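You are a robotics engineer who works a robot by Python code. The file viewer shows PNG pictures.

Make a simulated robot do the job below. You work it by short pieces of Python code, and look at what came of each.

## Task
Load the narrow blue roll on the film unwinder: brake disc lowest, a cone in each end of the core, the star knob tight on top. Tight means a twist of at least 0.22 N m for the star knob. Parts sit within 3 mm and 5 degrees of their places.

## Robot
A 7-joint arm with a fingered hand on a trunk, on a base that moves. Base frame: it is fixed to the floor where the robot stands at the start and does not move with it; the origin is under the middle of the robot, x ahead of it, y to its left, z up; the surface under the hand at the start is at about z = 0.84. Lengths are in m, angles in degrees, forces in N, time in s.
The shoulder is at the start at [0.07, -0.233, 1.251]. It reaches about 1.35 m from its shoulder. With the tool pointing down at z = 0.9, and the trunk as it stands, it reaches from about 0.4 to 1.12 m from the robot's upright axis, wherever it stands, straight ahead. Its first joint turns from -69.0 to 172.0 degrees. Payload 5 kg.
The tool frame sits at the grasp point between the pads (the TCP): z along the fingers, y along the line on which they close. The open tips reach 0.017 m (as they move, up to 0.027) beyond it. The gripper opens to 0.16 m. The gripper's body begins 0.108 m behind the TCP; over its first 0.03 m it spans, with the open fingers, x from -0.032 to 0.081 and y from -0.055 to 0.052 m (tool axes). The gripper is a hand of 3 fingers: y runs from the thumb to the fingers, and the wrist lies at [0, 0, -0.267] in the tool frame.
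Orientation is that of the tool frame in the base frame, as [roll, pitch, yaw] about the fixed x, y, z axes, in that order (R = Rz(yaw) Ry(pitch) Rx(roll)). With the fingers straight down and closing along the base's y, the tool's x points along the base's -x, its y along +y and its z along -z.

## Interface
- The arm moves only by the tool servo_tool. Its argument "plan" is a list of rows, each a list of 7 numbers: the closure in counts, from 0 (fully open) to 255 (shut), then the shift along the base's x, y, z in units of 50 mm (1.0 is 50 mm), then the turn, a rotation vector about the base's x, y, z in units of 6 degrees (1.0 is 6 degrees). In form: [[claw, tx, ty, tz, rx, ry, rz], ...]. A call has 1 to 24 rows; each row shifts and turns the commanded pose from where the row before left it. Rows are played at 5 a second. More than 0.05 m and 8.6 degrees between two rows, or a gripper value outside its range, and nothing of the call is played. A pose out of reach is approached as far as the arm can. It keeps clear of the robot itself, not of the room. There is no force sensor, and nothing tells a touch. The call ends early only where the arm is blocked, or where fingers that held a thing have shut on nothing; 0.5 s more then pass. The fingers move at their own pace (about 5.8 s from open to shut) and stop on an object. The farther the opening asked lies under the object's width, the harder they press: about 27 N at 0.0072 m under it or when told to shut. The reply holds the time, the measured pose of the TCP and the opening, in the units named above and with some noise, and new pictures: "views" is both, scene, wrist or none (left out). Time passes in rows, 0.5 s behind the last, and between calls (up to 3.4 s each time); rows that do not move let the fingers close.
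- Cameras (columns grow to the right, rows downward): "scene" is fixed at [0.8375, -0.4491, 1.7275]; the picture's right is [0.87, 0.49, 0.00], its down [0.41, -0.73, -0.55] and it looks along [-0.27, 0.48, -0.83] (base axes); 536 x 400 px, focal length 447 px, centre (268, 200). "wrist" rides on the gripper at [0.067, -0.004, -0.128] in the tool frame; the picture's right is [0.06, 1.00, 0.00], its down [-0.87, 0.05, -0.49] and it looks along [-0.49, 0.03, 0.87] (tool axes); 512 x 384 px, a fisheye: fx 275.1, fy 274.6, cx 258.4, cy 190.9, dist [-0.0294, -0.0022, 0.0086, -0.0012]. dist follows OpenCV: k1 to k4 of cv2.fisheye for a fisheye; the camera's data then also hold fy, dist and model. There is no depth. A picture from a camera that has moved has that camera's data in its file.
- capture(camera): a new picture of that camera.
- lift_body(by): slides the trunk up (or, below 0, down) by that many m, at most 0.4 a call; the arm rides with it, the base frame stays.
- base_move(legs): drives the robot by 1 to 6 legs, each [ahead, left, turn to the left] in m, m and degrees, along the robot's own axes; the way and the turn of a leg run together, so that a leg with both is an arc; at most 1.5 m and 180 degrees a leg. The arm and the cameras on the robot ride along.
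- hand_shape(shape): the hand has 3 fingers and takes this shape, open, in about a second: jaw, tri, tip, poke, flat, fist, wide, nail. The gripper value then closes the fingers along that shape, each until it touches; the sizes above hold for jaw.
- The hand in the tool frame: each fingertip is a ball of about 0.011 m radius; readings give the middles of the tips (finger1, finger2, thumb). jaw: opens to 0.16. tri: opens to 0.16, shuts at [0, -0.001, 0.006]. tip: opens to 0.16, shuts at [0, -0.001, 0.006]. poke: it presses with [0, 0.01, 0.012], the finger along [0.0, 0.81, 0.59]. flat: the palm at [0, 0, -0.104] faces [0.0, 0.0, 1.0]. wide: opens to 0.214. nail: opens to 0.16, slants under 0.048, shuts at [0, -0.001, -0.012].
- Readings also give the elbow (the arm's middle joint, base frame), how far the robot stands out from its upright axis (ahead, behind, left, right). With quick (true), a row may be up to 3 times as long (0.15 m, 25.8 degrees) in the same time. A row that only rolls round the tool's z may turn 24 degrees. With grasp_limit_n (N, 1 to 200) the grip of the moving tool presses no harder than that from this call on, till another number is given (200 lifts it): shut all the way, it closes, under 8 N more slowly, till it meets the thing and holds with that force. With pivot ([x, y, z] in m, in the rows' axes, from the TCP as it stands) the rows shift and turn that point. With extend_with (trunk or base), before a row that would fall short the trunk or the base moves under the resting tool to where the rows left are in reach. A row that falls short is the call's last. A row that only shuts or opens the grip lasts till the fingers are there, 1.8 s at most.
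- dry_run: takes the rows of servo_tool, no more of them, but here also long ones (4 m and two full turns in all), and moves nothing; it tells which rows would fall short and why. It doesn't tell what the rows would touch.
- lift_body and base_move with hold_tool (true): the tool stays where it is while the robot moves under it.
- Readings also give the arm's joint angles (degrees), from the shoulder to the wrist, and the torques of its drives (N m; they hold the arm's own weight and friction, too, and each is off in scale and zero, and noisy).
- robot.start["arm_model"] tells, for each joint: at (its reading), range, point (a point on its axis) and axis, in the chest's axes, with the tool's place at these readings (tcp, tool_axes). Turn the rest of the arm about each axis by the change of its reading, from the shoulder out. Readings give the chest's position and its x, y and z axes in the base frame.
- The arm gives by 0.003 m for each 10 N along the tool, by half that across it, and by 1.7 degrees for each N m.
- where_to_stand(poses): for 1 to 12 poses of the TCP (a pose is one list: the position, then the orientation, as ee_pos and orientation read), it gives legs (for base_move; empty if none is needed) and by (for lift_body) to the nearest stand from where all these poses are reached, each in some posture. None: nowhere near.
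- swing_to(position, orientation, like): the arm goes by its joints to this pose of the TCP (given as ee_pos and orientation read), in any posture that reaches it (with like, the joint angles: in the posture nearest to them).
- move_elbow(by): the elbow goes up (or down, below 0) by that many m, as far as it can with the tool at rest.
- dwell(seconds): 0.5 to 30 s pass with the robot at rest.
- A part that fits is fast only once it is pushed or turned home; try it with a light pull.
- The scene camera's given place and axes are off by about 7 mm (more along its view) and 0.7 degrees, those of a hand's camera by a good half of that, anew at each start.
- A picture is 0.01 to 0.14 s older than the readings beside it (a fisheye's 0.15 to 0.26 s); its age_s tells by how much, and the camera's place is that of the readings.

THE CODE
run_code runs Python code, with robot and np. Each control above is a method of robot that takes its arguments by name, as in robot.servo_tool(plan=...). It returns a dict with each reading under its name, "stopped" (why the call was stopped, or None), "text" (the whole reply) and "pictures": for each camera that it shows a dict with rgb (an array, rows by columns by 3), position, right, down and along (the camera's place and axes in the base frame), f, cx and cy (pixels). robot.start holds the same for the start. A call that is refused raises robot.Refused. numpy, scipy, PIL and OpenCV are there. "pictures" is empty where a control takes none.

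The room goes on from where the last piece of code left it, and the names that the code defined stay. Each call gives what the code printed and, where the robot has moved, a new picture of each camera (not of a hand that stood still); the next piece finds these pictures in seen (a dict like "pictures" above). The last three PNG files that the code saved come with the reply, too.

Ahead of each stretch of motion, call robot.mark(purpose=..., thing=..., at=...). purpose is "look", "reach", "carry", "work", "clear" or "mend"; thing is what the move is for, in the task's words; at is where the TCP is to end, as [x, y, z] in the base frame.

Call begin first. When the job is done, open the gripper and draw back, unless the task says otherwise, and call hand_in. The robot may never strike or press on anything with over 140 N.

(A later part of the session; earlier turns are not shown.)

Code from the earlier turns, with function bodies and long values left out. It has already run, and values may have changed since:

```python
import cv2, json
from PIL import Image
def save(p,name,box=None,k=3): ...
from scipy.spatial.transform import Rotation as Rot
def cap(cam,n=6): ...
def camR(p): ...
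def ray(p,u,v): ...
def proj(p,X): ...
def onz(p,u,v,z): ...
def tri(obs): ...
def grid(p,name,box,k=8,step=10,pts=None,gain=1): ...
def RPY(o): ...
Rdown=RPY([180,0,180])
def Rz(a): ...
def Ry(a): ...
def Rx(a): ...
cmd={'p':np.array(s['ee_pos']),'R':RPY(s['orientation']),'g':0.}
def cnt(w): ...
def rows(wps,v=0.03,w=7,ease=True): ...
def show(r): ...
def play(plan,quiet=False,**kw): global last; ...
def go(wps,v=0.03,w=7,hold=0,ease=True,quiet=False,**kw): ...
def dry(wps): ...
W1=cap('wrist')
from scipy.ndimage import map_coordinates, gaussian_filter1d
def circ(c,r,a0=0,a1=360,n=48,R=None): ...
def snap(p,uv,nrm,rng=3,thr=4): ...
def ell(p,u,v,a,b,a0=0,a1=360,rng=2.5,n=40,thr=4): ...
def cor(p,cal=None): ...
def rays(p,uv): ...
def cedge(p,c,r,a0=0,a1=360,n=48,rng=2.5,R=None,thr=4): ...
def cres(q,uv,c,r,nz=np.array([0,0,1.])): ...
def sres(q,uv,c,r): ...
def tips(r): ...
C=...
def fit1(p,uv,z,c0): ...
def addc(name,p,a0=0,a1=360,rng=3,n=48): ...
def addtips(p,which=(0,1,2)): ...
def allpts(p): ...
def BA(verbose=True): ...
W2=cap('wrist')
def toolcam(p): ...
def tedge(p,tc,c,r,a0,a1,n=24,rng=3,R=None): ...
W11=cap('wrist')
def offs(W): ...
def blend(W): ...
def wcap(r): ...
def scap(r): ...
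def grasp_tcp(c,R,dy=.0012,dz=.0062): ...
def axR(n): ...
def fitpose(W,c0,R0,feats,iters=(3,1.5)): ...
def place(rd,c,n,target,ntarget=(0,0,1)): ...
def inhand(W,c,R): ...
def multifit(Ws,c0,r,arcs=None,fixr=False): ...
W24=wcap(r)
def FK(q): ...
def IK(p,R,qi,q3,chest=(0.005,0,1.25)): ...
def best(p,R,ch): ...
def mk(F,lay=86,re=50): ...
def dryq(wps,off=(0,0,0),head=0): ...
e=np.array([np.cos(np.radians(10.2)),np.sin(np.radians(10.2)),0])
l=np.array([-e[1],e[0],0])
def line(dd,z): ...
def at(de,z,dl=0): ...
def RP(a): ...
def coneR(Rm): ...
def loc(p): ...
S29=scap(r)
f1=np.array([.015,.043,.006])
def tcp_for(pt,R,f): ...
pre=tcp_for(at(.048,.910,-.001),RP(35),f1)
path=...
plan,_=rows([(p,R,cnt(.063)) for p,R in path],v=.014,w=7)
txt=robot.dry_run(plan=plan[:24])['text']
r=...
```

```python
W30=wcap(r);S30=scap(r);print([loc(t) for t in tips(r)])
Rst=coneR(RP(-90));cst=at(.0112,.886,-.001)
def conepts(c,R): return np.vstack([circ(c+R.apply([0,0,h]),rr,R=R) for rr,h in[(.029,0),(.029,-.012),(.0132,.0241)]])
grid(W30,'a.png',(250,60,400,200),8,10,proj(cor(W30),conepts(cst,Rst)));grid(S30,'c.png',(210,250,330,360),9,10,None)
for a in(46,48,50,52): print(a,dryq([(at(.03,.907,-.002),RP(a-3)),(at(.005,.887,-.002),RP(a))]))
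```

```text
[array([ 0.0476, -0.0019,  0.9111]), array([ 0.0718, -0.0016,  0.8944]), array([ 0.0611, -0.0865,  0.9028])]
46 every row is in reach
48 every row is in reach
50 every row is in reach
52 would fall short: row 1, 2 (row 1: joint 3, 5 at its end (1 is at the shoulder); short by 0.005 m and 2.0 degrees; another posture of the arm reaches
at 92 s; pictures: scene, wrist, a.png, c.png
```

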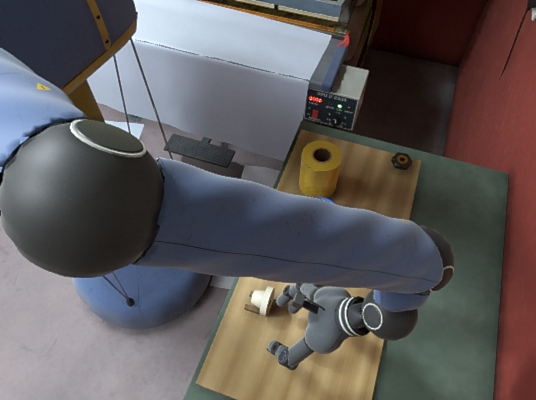

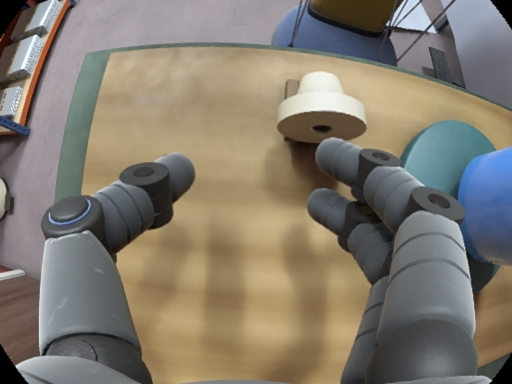

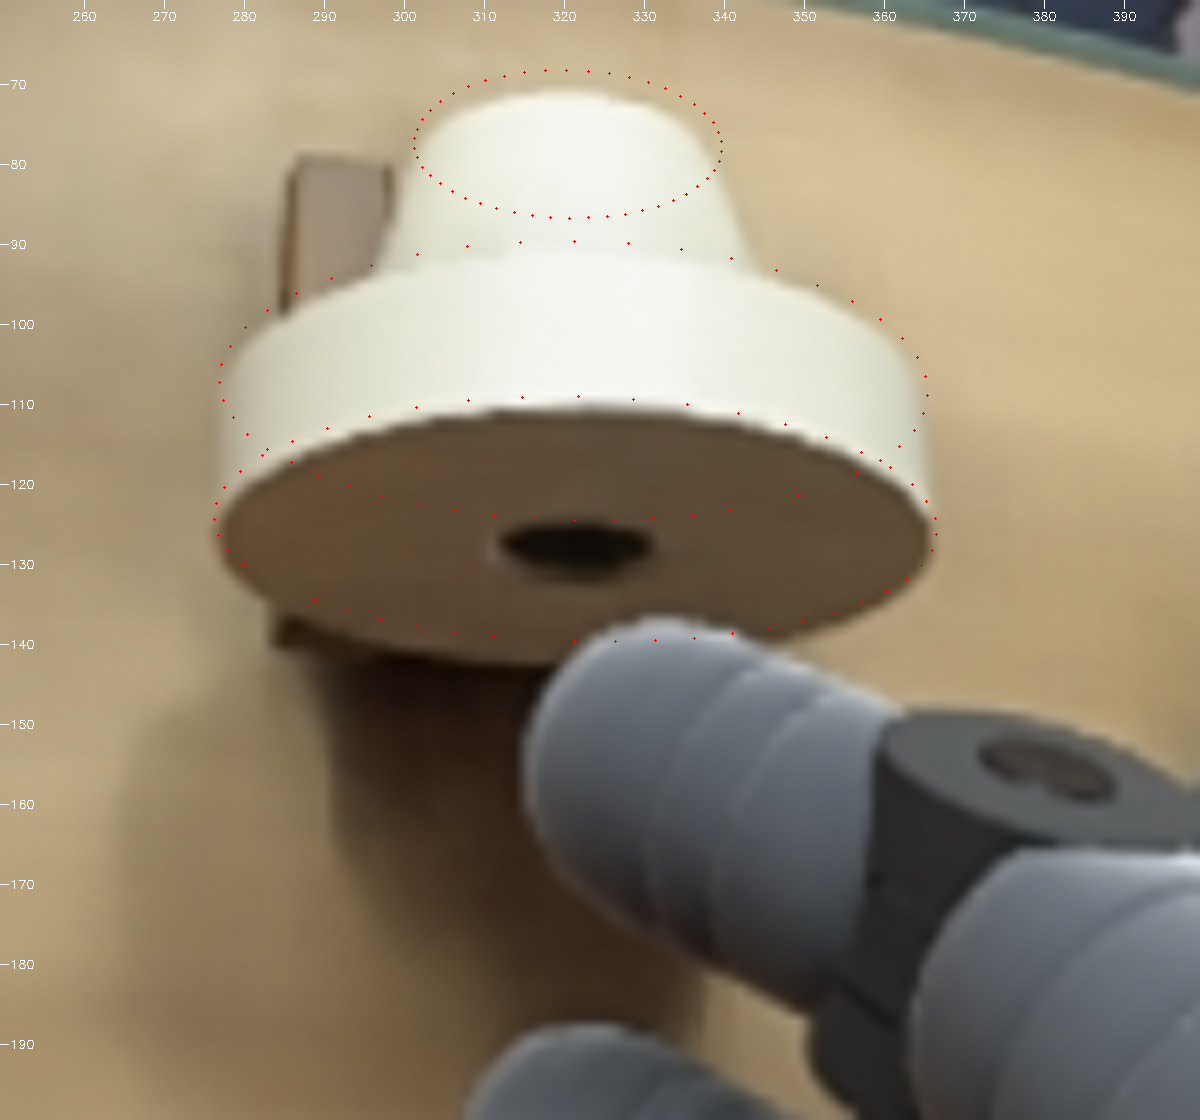

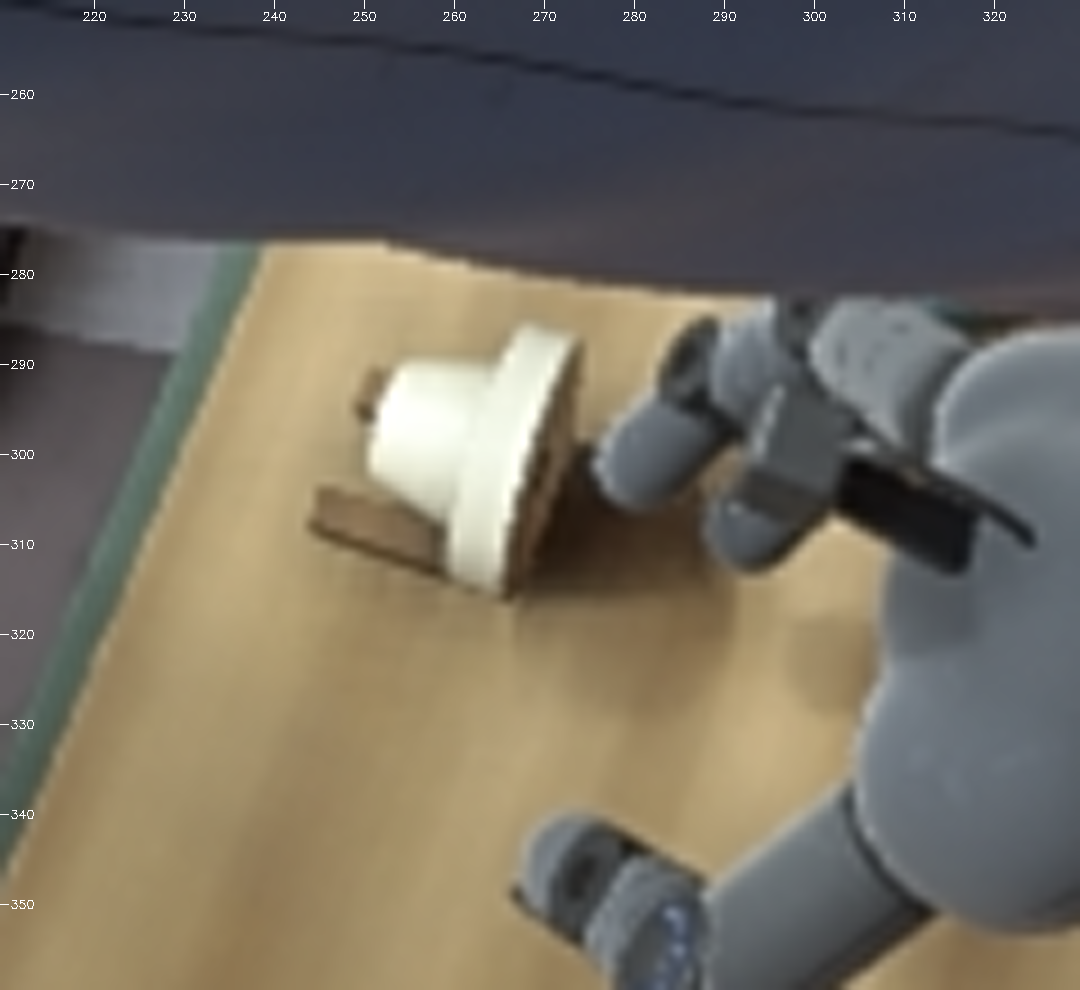

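```python
push=tcp_for(at(.023,.908,-.001),RP(40),f1)+[.002,.001,0]
robot.mark(purpose='work',thing='upper cone',at=[float(x) for x in push])
r=go([(push,RP(40),None)],v=.004)
```

```text
t 94.2 pos [0.7114, -0.2142, 0.9053] ori [179.9, -40.0, -169.8] w 0.0626 stop None
  err mm [-0.423  -0.8764  2.3455] deg [ 0.08  0.01 -0.06]
  q [96.2, 12.8, -139.4, 72.0, -78.8, 47.8, 34.5] tau [58.59, -3.02, 7.84, -7.9, -1.63, 0.34, -0.08]
  tips [[0.015, 0.0419, 0.0062], [-0.0144, 0.0421, 0.0059], [-0.0004, -0.0427, 0.0047]] elbow [0.6205, -0.3348, 1.4606] chest [0.0075, -0.0041, 1.4288]
at 94 s; pictures: scene, wrist
```

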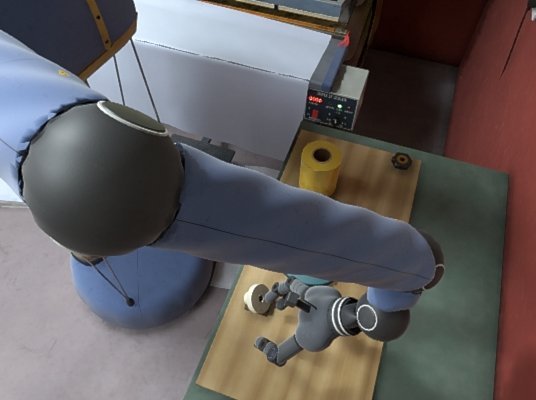

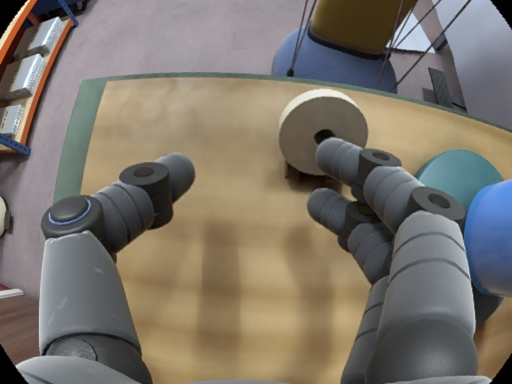

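```python
W31=wcap(r);S31=scap(r)
Rti=RP(52.3);cti=at(-.004,.8805,-.001)
grid(W31,'a.png',(250,60,400,200),8,10,proj(cor(W31),conepts(cti,Rti)));grid(S31,'c.png',(220,260,310,350),11,10,proj(cor(S31),conepts(cti,Rti)))
```

```text
at 94 s; pictures: a.png, c.png
```

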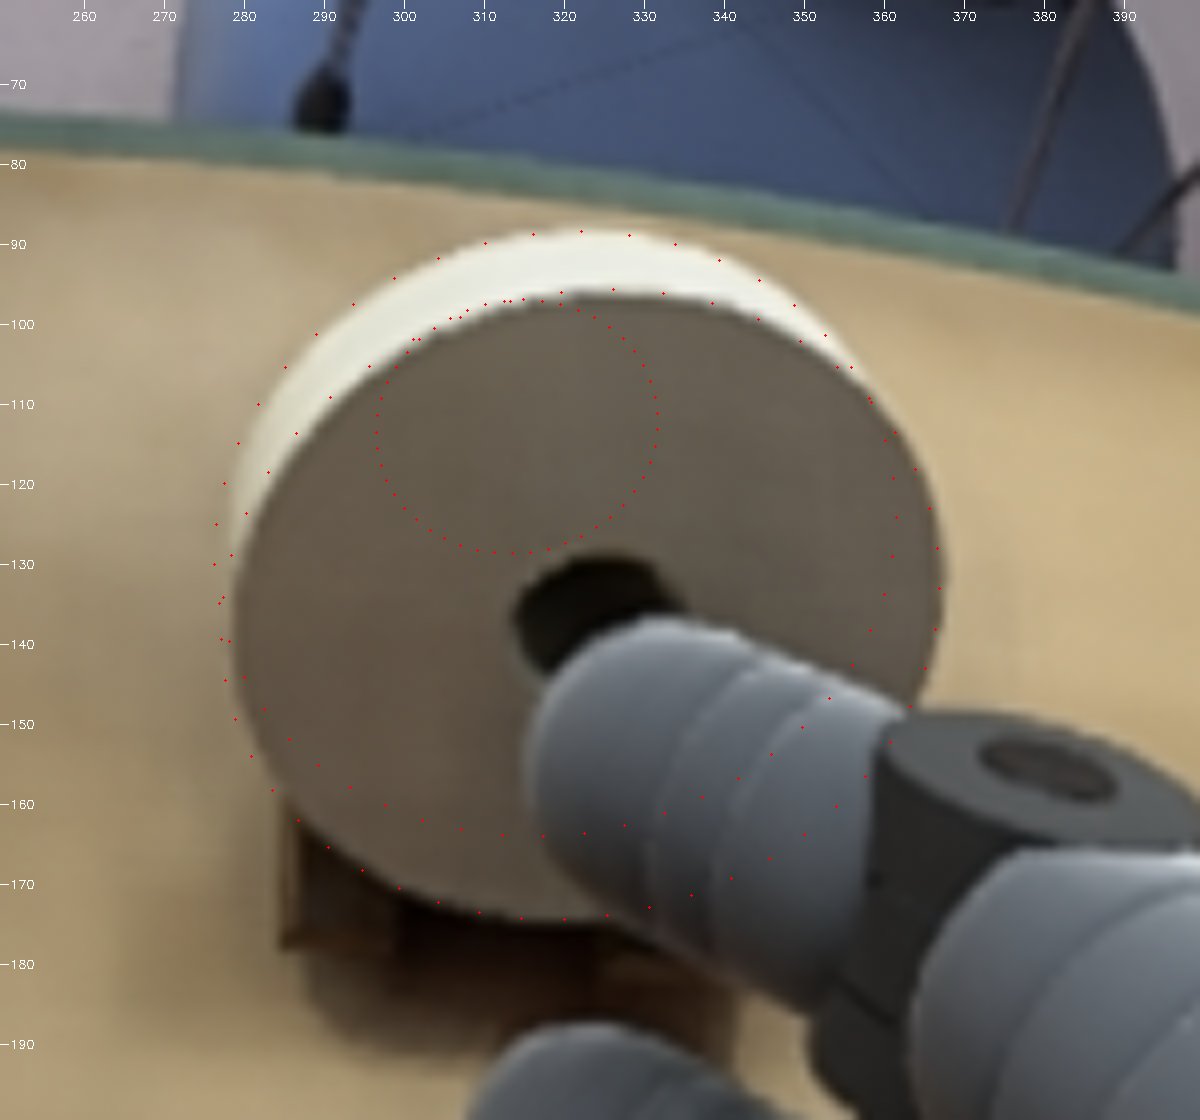

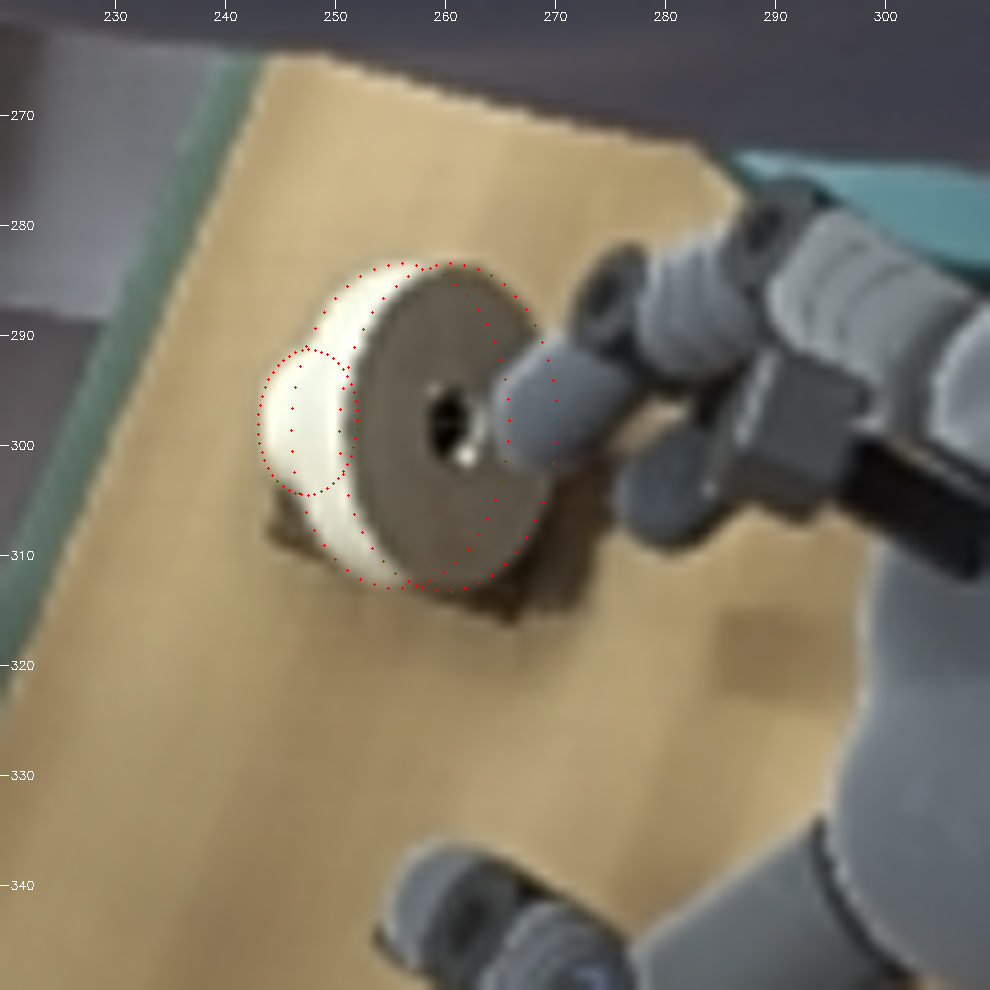

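```python
FB=[(.029,-.012,-180,70),(.029,0,-70,40)]
c,R,E=fitpose(W31,cti,Rti,FB);print(loc(c),R.apply([0,0,1.])@np.c_[e,l,[0,0,1]])
gc=c+Rti.apply([0,0,-.008]);RG_=RP(49);t=grasp_tcp(gc,RG_,dy=.001,dz=.006);off=np.array([.0012,.0008,-.0016]);print(loc(t))
path=[(cmd['p']+l*.028-e*.004,RP(44),None),(t+off-Rti.apply([0,0,.026]),RP(47),cnt(.064)),(t+off,RG_,None)]
plan,_=rows(path,v=.008);txt=robot.dry_run(plan=plan)['text'];print(txt)
if txt.startswith('every'):
    robot.mark(purpose='reach',thing='upper cone',at=[float(x) for x in t])
    r=play(plan)
    print([R.inv().apply(x-c) for x in tips(r)])
```

```text
fit c [ 0.6602 -0.179   0.8803] axis [-0.7769 -0.1516 -0.611 ] res 0.11 57
[-0.0042 -0.0004  0.8803] [-0.7915 -0.0116 -0.611 ]
[ 0.0067 -0.0014  0.8891]
every row is in reach
fingertips at the last pose, as now bent (base frame): [[0.649, -0.139, 0.895], [0.669, -0.135, 0.873], [0.675, -0.221, 0.885]]
t 97.5 pos [0.6696, -0.1783, 0.8889] ori [179.5, -48.9, -169.4] w 0.0631 stop None
  err mm [-2.7103 -1.0668  1.3857] deg [ 0.34 -0.04  0.02]
  q [93.6, 5.8, -145.3, 68.9, -80.7, 58.0, 31.6] tau [58.23, -2.06, 6.76, -7.82, -1.99, 0.37, -0.29]
  tips [[0.015, 0.0419, 0.0062], [-0.0144, 0.0421, 0.0059], [0.0002, -0.0435, 0.0045]] elbow [0.6316, -0.2693, 1.4367] chest [0.0075, -0.0036, 1.4293]
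[array([ 0.0159,  0.0408, -0.0062]), array([-0.0134,  0.0411, -0.0082]), array([ 0.0008, -0.0446, -0.0075])]
at 98 s; pictures: scene, wrist
```

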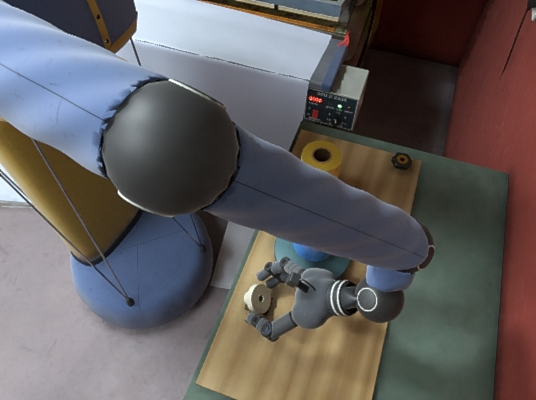

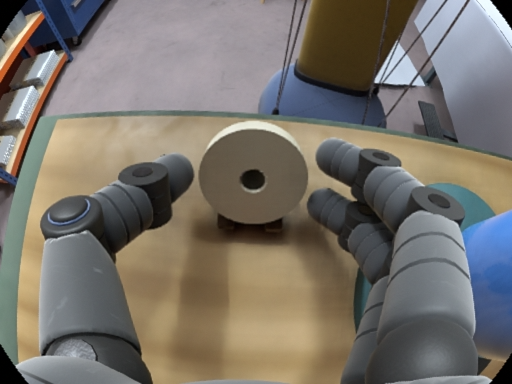

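```python
W32=wcap(r);FB2=[(.029,-.012,-70,55),(.029,-.012,130,245),(.029,0,-50,45)]
c,R,E=fitpose(W32,c,Rti,FB2);print(inhand(W32,c,R))
r=go([(cmd['p']+l*.0005-Rti.apply([.001,0,0]),None,cnt(.058))],ease=False,quiet=True)
r=play([[cnt(.035),0,0,0,0,0,0]])
robot.mark(purpose='carry',thing='upper cone',at=[0.706,-0.014,1.02])
r=go([(cmd['p']+[0,0,.035],RP(44),None)],v=.01)
W33=wcap(r);Rm=RPY(r['orientation']);c,R,E=fitpose(W33,np.array(r['ee_pos'])+Rm.apply([0,.001,.0135]),Rm*Ry(3),FB2,(4,2,1.5));hU=inhand(W33,c,R);print(hU)
if not r['stopped'] and .046<r['grip_width']<.056 and hU[1][2]>.985:
    RU=Rz(70)*Ry(-3.3)*Rdown
    r=go([([.66,-.17,1.0],RP(22),None),([.655,-.11,1.075],Rz(30)*Ry(3)*Rdown,None),([.685,-.02,1.085],Rz(58)*Ry(-3.3)*Rdown,None),([.7085,-.0137,1.075],RU,None)],v=.02,w=6)
```

```text
fit c [ 0.6591 -0.1797  0.8793] axis [-0.7827 -0.1426 -0.6058] res 0.11 54
(array([-0.0003,  0.0005,  0.0143]), array([ 0.0665, -0.0049,  0.9978]))
t 99.4 pos [0.6721, -0.1774, 0.8865] ori [179.7, -48.9, -169.4] w 0.0497 stop None
  err mm [-0.7237 -0.7672 -0.2231] deg [ 0.21 -0.06  0.17]
  q [93.5, 5.6, -145.5, 68.6, -80.8, 58.2, 31.4] tau [58.27, -2.58, 5.06, -7.63, -1.81, 0.67, -0.08]
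  tips [[0.0155, 0.0363, 0.0057], [-0.0157, 0.0344, 0.006], [0.0006, -0.0371, 0.0049]] elbow [0.6322, -0.2662, 1.4344] chest [0.0075, -0.0037, 1.4293]
t 100.9 pos [0.6714, -0.1776, 0.9223] ori [179.6, -44.3, -169.7] w 0.0497 stop None
  err mm [-1.4237 -0.9672  0.5769] deg [ 0.23  0.35 -0.18]
  q [97.7, 10.2, -141.2, 76.7, -76.3, 52.6, 39.6] tau [57.94, -3.21, 7.41, -7.11, -1.98, 0.63, -0.2]
  tips [[0.0155, 0.0363, 0.0057], [-0.0157, 0.0344, 0.006], [0.0006, -0.0371, 0.0049]] elbow [0.627, -0.3087, 1.4837] chest [0.0095, -0.0044, 1.4363]
fit c [ 0.6616 -0.1781  0.9137] axis [-0.704  -0.1755 -0.6881] res 0.11 54
(array([0.001 , 0.0012, 0.013 ]), array([ 0.0376, -0.0538,  0.9978]))
t 104.9 pos [0.7062, -0.0134, 1.0757] ori [179.7, 3.5, -109.8] w 0.0496 stop None
  err mm [-2.3  0.3  0.7] deg [0.29 0.21 0.22]
  q [115.6, 19.1, -124.6, 110.3, -54.7, 13.2, 18.5] tau [50.4, -1.99, 12.29, -8.21, 0.25, -0.34, -0.06]
  tips [[0.0155, 0.0363, 0.0057], [-0.0157, 0.0344, 0.006], [0.0006, -0.0371, 0.0049]] elbow [0.5672, -0.386, 1.6436] chest [0.0068, -0.004, 1.4315]
at 105 s; pictures: scene, wrist
```

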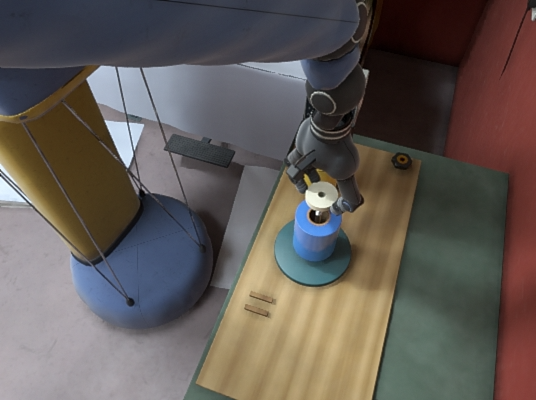

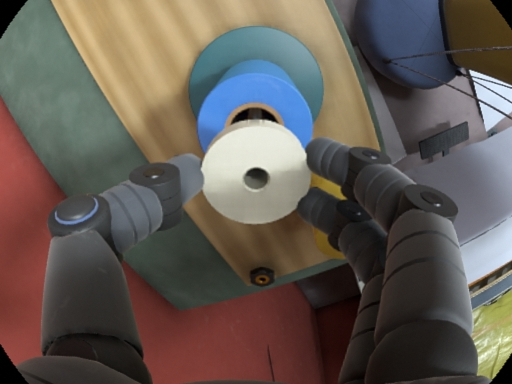

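```python
W34=wcap(r);S34=scap(r);Rm=RPY(r['orientation'])
c,R,E=fitpose(W34,np.array(r['ee_pos'])+Rm.apply(hU[0]),Rm*axR(hU[1]),FB2,(3,2,1.5));hU=inhand(W34,c,R);print(hU,'tip',c+R.apply([0,0,.0241]))
uv=cedge(W34,C['plate'][:3],.0845,170,330,rng=3);print('plate',fit1(W34,uv,.8623,C['plate']))
uv2=cedge(W34,[.7061,-.0133,.998],.0447,170,330,rng=3);print('roll',fit1(W34,uv2,.998,[.706,-.013,0,.0447]))
grid(W34,'a.png',(160,20,360,240),6,10,np.vstack([E,uv,uv2]),gain=1.1)
grid(S34,'b.png',(280,160,370,260),10,10,np.vstack([proj(cor(S34),conepts(c,R)),proj(cor(S34),C['sp'][:3])]))
```

```text
fit c [ 0.705  -0.0134  1.0624] axis [ 0.0509  0.015  -0.9986] res 0.09 52
(array([0.0012, 0.001 , 0.0132]), array([ 0.0297, -0.0481,  0.9984])) tip [ 0.7063 -0.013   1.0384]
plate [ 0.7077 -0.0123  0.0845]
roll [ 0.7062 -0.0131  0.0448]
at 105 s; pictures: a.png, b.png
```

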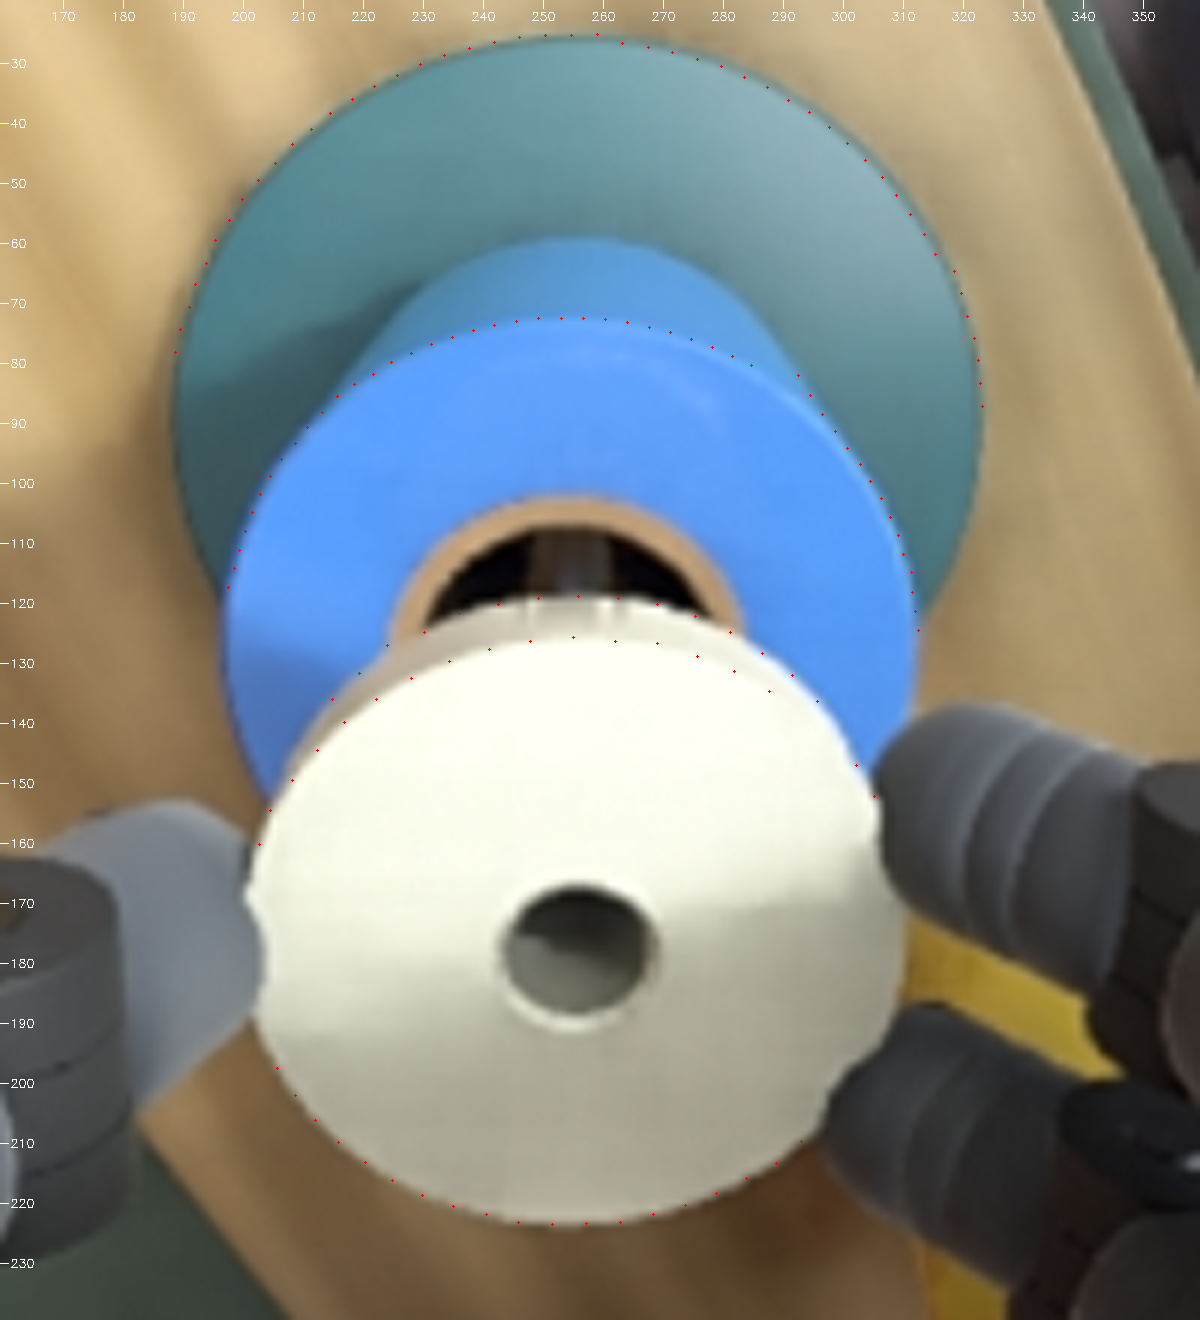

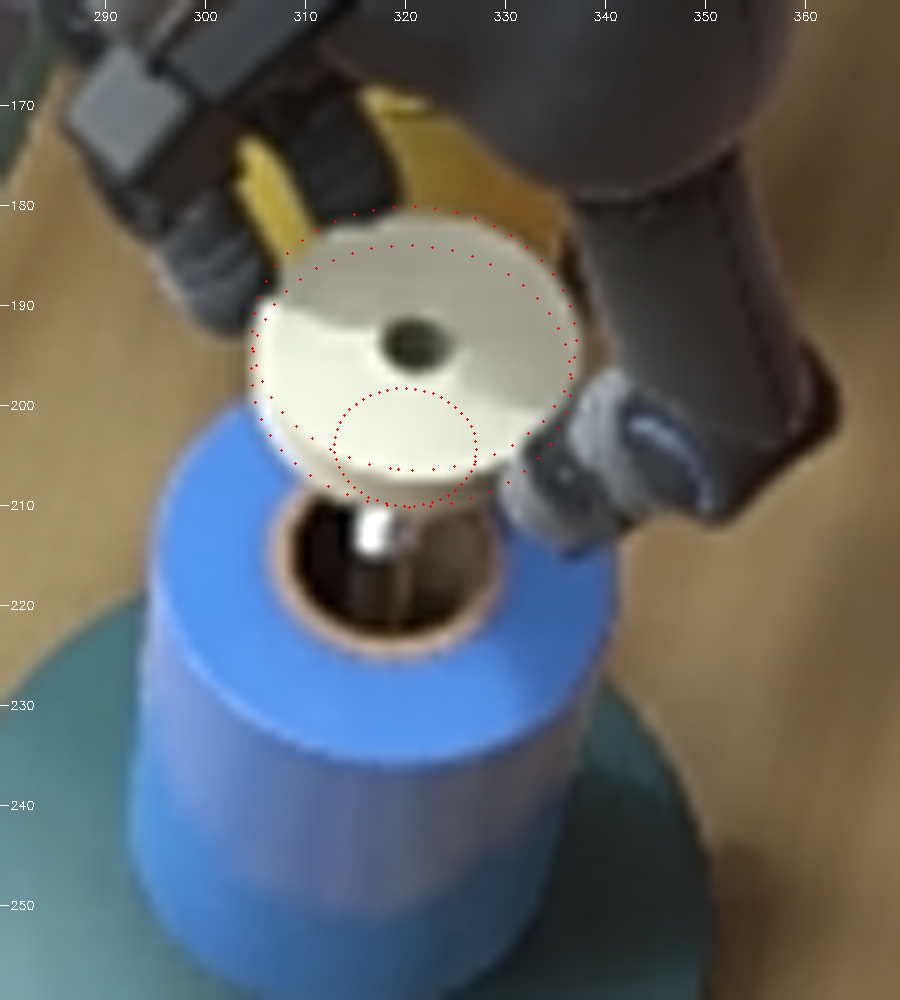

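```python
n=-Rm.apply([.033,-.050,.998]);n/=np.linalg.norm(n)
pt,Rt=place(r,c-.0241*n,n,np.array([.7061,-.0133,1.0335]))
r=go([(pt,Rt,None)],v=.003,w=1.5,hold=2)
def chk(r):
    W=wcap(r);Rm=RPY(r['orientation']);c,R,E=fitpose(W,np.array(r['ee_pos'])+Rm.apply(hU[0]),Rm*axR(hU[1]),FB2,(3,2,1.5));h=inhand(W,c,R)
    uv2=cedge(W,[.7061,-.0133,.998],.0447,175,325,rng=3);ro=fit1(W,uv2,.998,[.706,-.013,0,.0447]);tip=c+R.apply([0,0,.0241]);print(h,'tip',tip,'roll',ro);return W,h,tip,ro
W35,h,tip,ro=chk(r)
d=np.r_[ro[:2]-[.0002,.0003]-tip[:2],0];print('corr',d)
if np.linalg.norm(d)<.002:
    p0=cmd['p']+d*.8
    r=go([(p0+[0,0,-.002],None,None),(p0+[0,0,-.010],None,None)],v=.0025,hold=1)
    W36,h,tip,ro=chk(r)
```

```text
t 106.4 pos [0.7085, -0.0137, 1.0705] ori [177.3, 2.0, -109.9] w 0.0496 stop None
  err mm [-1.7609 -0.2348  0.412 ] deg [0.35 0.02 0.22]
  q [114.9, 18.3, -124.7, 108.0, -55.5, 16.4, 17.2] tau [50.6, -1.0, 13.87, -5.8, 0.25, -0.41, -0.01]
  tips [[0.0155, 0.0363, 0.0057], [-0.0157, 0.0344, 0.006], [0.0006, -0.0371, 0.0049]] elbow [0.5723, -0.3809, 1.6416] chest [0.0068, -0.0042, 1.4315]
fit c [ 0.7066 -0.014   1.0572] axis [ 0.0016  0.0012 -1.    ] res 0.1 51
(array([0.0014, 0.0011, 0.0133]), array([ 0.0333, -0.0481,  0.9983])) tip [ 0.7066 -0.014   1.0331] roll [ 0.7061 -0.0123  0.0449]
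corr [-0.0007  0.0013  0.    ]
t 108.1 pos [0.7087, -0.0128, 1.0615] ori [177.3, 2.0, -110.1] w 0.0496 stop None
  err mm [-0.9964 -0.396   1.412 ] deg [0.35 0.02 0.02]
  q [114.7, 17.8, -125.6, 107.9, -54.5, 16.0, 17.5] tau [52.05, -2.86, 13.4, -5.89, 0.38, 0.04, -0.22]
  tips [[0.0155, 0.0363, 0.0057], [-0.0157, 0.0344, 0.006], [0.0006, -0.0371, 0.0049]] elbow [0.5725, -0.376, 1.6384] chest [0.0081, -0.0034, 1.4297]
fit c [ 0.7061 -0.0127  1.0483] axis [ 0.0004  0.001  -1.    ] res 0.1 50
(array([0.0013, 0.0018, 0.0133]), array([ 0.0338, -0.0471,  0.9983])) tip [ 0.7061 -0.0127  1.0242] roll [ 0.7057 -0.0122  0.0451]
at 108 s; pictures: scene, wrist
```

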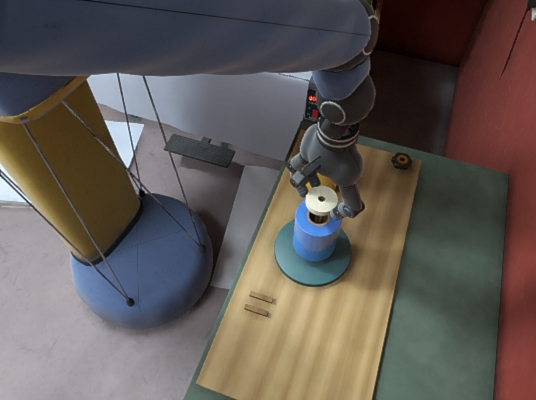

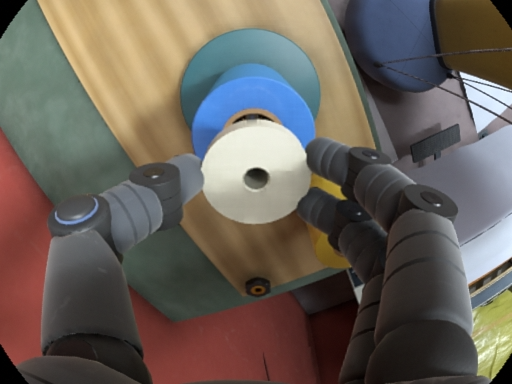

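```python
r=go([([cmd['p'][0]-.0002,cmd['p'][1],1.019],None,None)],v=.007,hold=1)
W37=wcap(r);Rm=RPY(r['orientation']);c,R,E=fitpose(W37,np.array(r['ee_pos'])+Rm.apply(hU[0]),Rm*axR(hU[1]),FB2,(3,2,1.5))
if c[2]<1.011:
    robot.mark(purpose='clear',thing='upper cone',at=[0.708,-0.013,1.07])
    r=play([[cnt(.066),0,0,0,0,0,0]])
```

```text
t 110.3 pos [0.7086, -0.0122, 1.0213] ori [177.3, 1.9, -110.0] w 0.0496 stop None
  err mm [-0.8964  0.204   2.3   ] deg [0.25 0.05 0.12]
  q [111.4, 17.3, -126.4, 106.9, -53.6, 13.1, 16.9] tau [52.81, -0.72, 13.87, -6.51, 0.2, -0.19, 0.12]
  tips [[0.0155, 0.0363, 0.0057], [-0.0157, 0.0344, 0.006], [0.0006, -0.0371, 0.0049]] elbow [0.585, -0.3707, 1.6076] chest [0.0081, -0.0034, 1.4297]
fit c [ 0.7062 -0.0125  1.0078] axis [ 0.0047 -0.0024 -1.    ] res 0.1 52
t 111.5 pos [0.7061, -0.0114, 1.0205] ori [177.4, 1.9, -110.0] w 0.0651 stop None
  err mm [-3.3964  1.004   1.5   ] deg [ 0.22 -0.04  0.11]
  q [111.4, 17.3, -126.4, 107.0, -53.6, 13.0, 17.0] tau [50.77, -0.93, 12.33, -6.52, -0.04, -0.16, 0.05]
  tips [[0.0153, 0.0436, 0.0069], [-0.0152, 0.044, 0.0072], [-0.0005, -0.0447, 0.0055]] elbow [0.5858, -0.3736, 1.6044] chest [0.0081, -0.0034, 1.4297]
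at 112 s; pictures: scene, wrist
```

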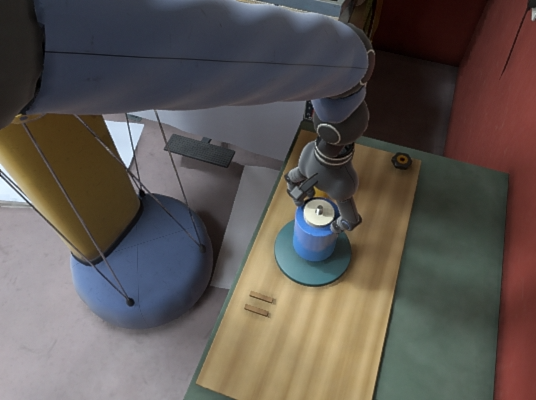

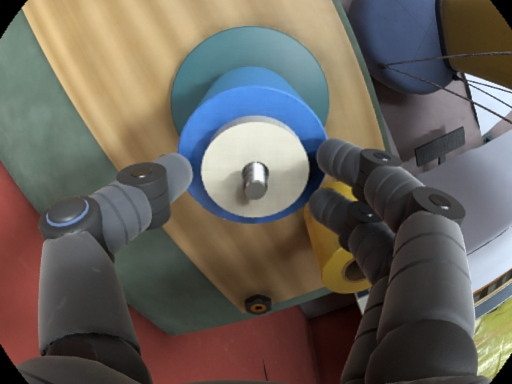

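```python
W38=wcap(r);S38=scap(r)
c,R,E=fitpose(W38,[.706,-.013,1.001],Rz(70)*Rdown,FB2,(3,2,1.5))
uv=cedge(W38,C['sp'][:3],.0051);print('sp',fit1(W38,uv,C['sp'][2],C['sp']))
uv2=cedge(W38,[.7061,-.0133,.998],.0447,190,310,rng=3);print(fit1(W38,uv2,.998,[.706,-.013,0,.0447]))
grid(W38,'a.png',(160,70,360,250),6,10,np.vstack([E,uv,uv2]))
K=np.array(C['ring'][:3])
def topview(p,c,z,half=.04,n=560,gain=2.5):
    g=np.linspace(-half,half,n);X,Yy=np.meshgrid(g,-g);P=np.c_[X.ravel()+c[0],Yy.ravel()+c[1],np.full(n*n,z)];uv=proj(cor(p),P)
    im=np.stack([map_coordinates(p['rgb'][:,:,k],[uv[:,1],uv[:,0]],order=3) for k in range(3)],1).reshape(n,n,3);im=np.ascontiguousarray(np.clip(im*gain,0,255).astype(np.uint8))
    for rr in(.02,.025): cv2.circle(im,(n//2,n//2),int(rr/half*n/2),(0,255,0),1)
    for a in range(0,360,30): cv2.putText(im,str(a),(int(n/2+.8*n/2*np.cos(np.radians(a)))-12,int(n/2-.8*n/2*np.sin(np.radians(a)))+4),0,.45,(255,0,0),1)
    return im
Image.fromarray(np.vstack([np.hstack([topview(W11,K,.871),topview(W1,K,.871)]),np.hstack([topview(W2,K,.871),topview(S38,K,.871)])])).save('b.png')
grid(W24,'c.png',(0,135,50,200),16,10,gain=2)
```

```text
fit c [ 0.704  -0.0119  1.0016] axis [ 0.0037  0.0024 -1.    ] res 0.09 53
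sp [ 0.705  -0.0128  0.0055]
[ 0.7048 -0.0109  0.0458]
at 112 s; pictures: a.png, b.png, c.png
```

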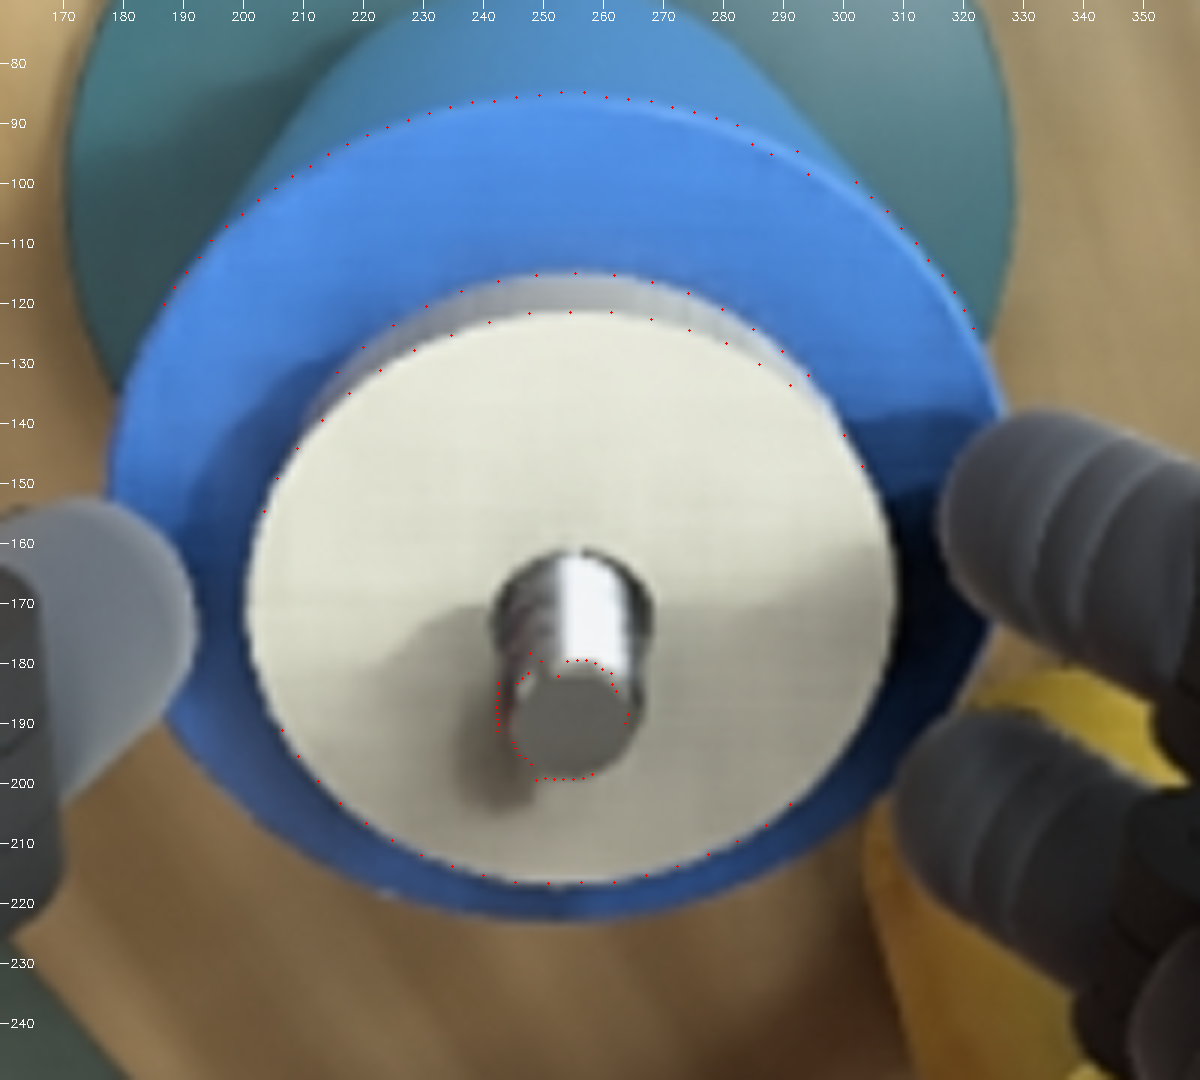

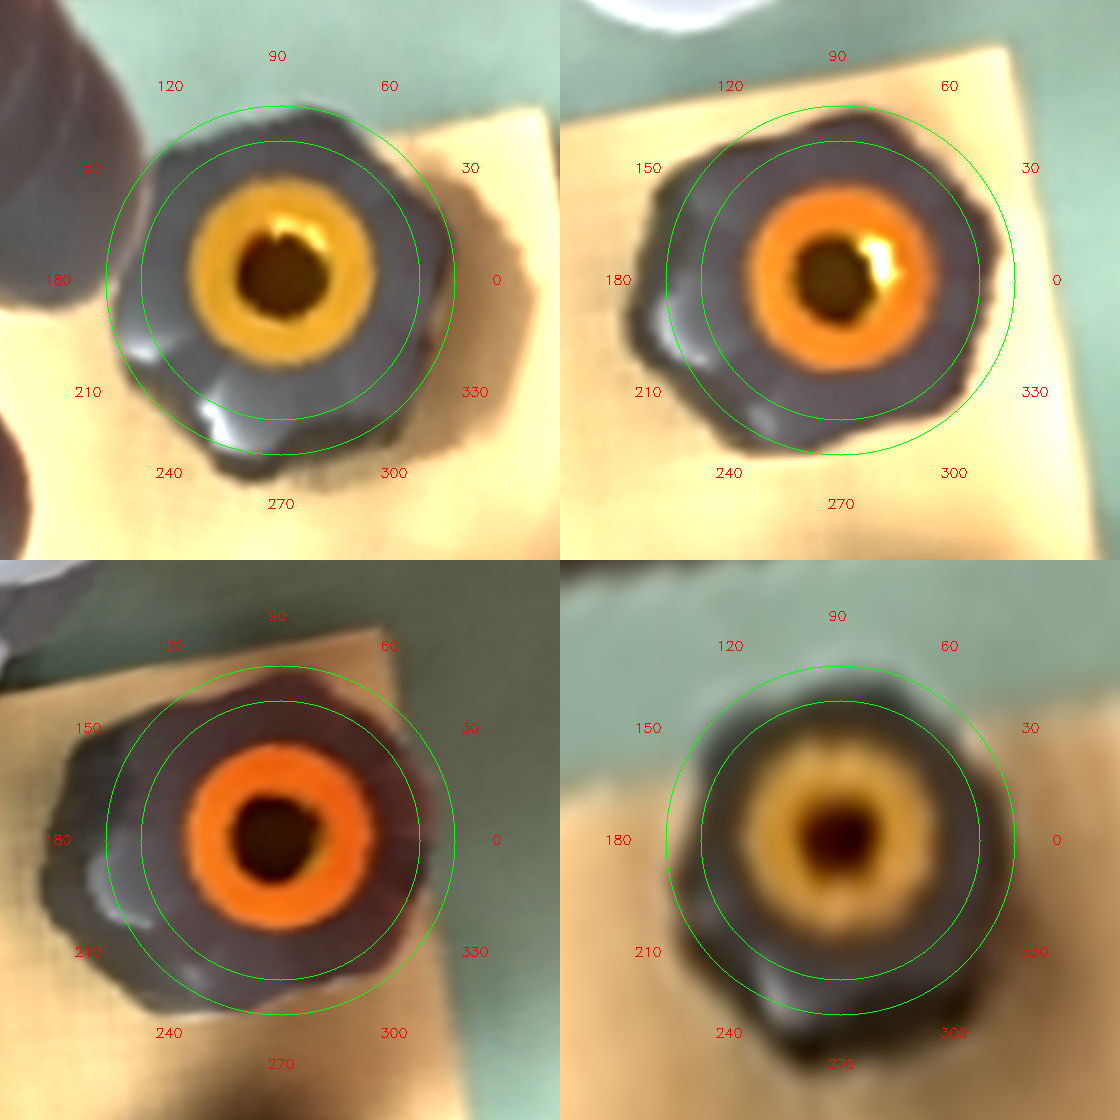

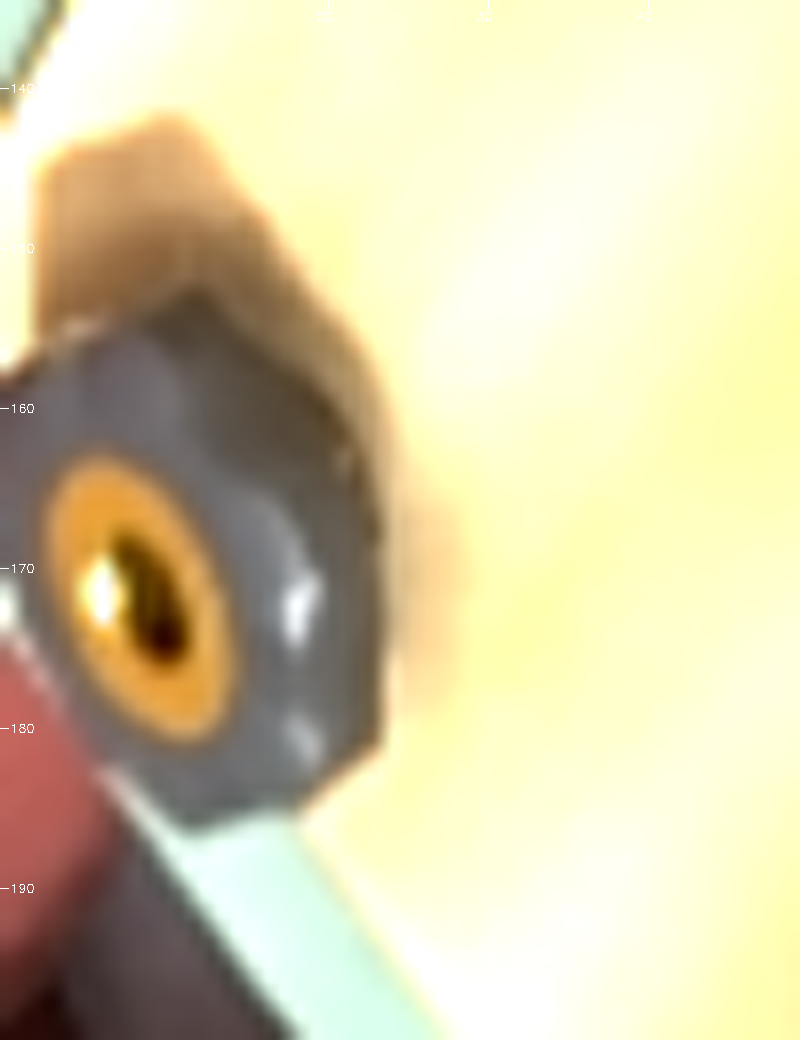

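```python
RK=Rz(167)*Rdown;t=grasp_tcp([K[0],K[1],.8618],RK,dy=.003)
path=[(cmd['p']+[.004,.012,.045],Rz(78)*Rdown,None),([.745,.11,1.05],Rz(108)*Rdown,None),([.785,.25,.99],Rz(148)*Rdown,None),(t+[.002,0,.05],RK,cnt(.058))]
print(dryq(path+[(t,RK),([.78,.25,1.0],Rz(185)*Rdown),([.706,-.013,1.05],Rz(245)*Rdown),([.706,-.013,1.04],Rz(100)*Rdown),([.706,-.013,1.03],Rz(-70)*Rdown)]))
robot.mark(purpose='reach',thing='star knob',at=[float(x) for x in t])
r=go(path,v=.024,w=7)
```

```text
every row is in reach
t 116.5 pos [0.7913, 0.3137, 0.9179] ori [179.8, -0.3, -12.6] w 0.0586 stop None
  err mm [-2.4    -1.9999 -0.1   ] deg [-0.26 -0.25  0.4 ]
  q [93.0, -16.6, -118.9, 59.6, -65.2, 16.7, -88.2] tau [52.81, 0.12, 12.33, -7.17, 0.18, -0.07, -0.21]
  tips [[0.0147, 0.0402, 0.0062], [-0.0157, 0.0397, 0.0057], [0.0001, -0.0414, 0.0048]] elbow [0.6004, -0.0388, 1.4404] chest [0.0074, 0.0, 1.43]
at 117 s; pictures: scene, wrist
```

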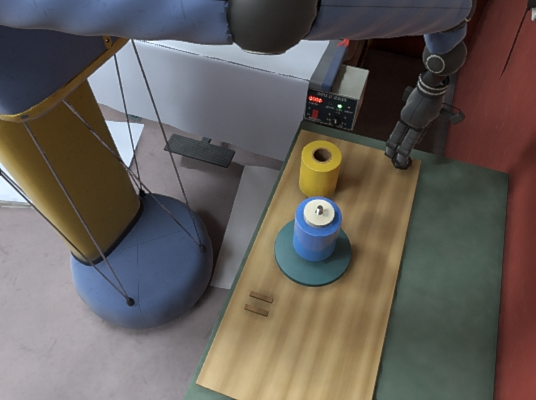

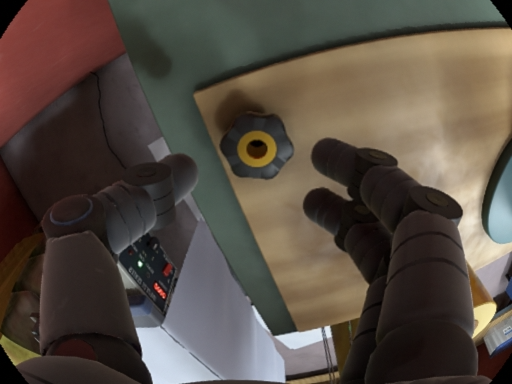

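```python
W39=wcap(r);uv=cedge(W39,K,.0131);kc=fit1(W39,uv,K[2],C['ring']);print(kc,K)
def lobes(W,c,R=None,arcs=((0,360),),h=-.003):
    """radial outline of the dark knob -> phase of its six lobes in frame R"""
    R=R or Rot.identity();q=cor(W);A=np.concatenate([np.arange(a,b,3.) for a,b in arcs]);rr=np.arange(.018,.031,.0001);out=[]
    for a in A:
        P=np.array(c)+R.apply(np.c_[rr*np.cos(np.radians(a)),rr*np.sin(np.radians(a)),rr*0+h]);u=proj(q,P)
        g=gaussian_filter1d(map_coordinates(W['rgb'].mean(2),[u[:,1],u[:,0]],order=1),3,order=1);out.append(rr[np.argmax(g)])
    out=np.array(out);a=np.radians(A);M=np.c_[np.cos(6*a),np.sin(6*a),a*0+1,np.cos(a),np.sin(a),np.cos(2*a),np.sin(2*a)]
    x=np.linalg.lstsq(M,out,rcond=1e-3)[0];return (np.degrees(np.arctan2(x[1],x[0]))/6)%60,np.hypot(x[0],x[1])
print(lobes(W39,[kc[0],kc[1],K[2]]),lobes(W1,K))
Image.fromarray(topview(W39,kc,.8715,n=800)).save('a.png')
```

```text
[0.7908 0.3119 0.013 ] [0.791  0.3128 0.8715]
(np.float64(16.10088703831923), np.float64(0.001538540978684214)) (np.float64(15.476149327195222), np.float64(0.0011552353928349066))
at 117 s; pictures: a.png
```

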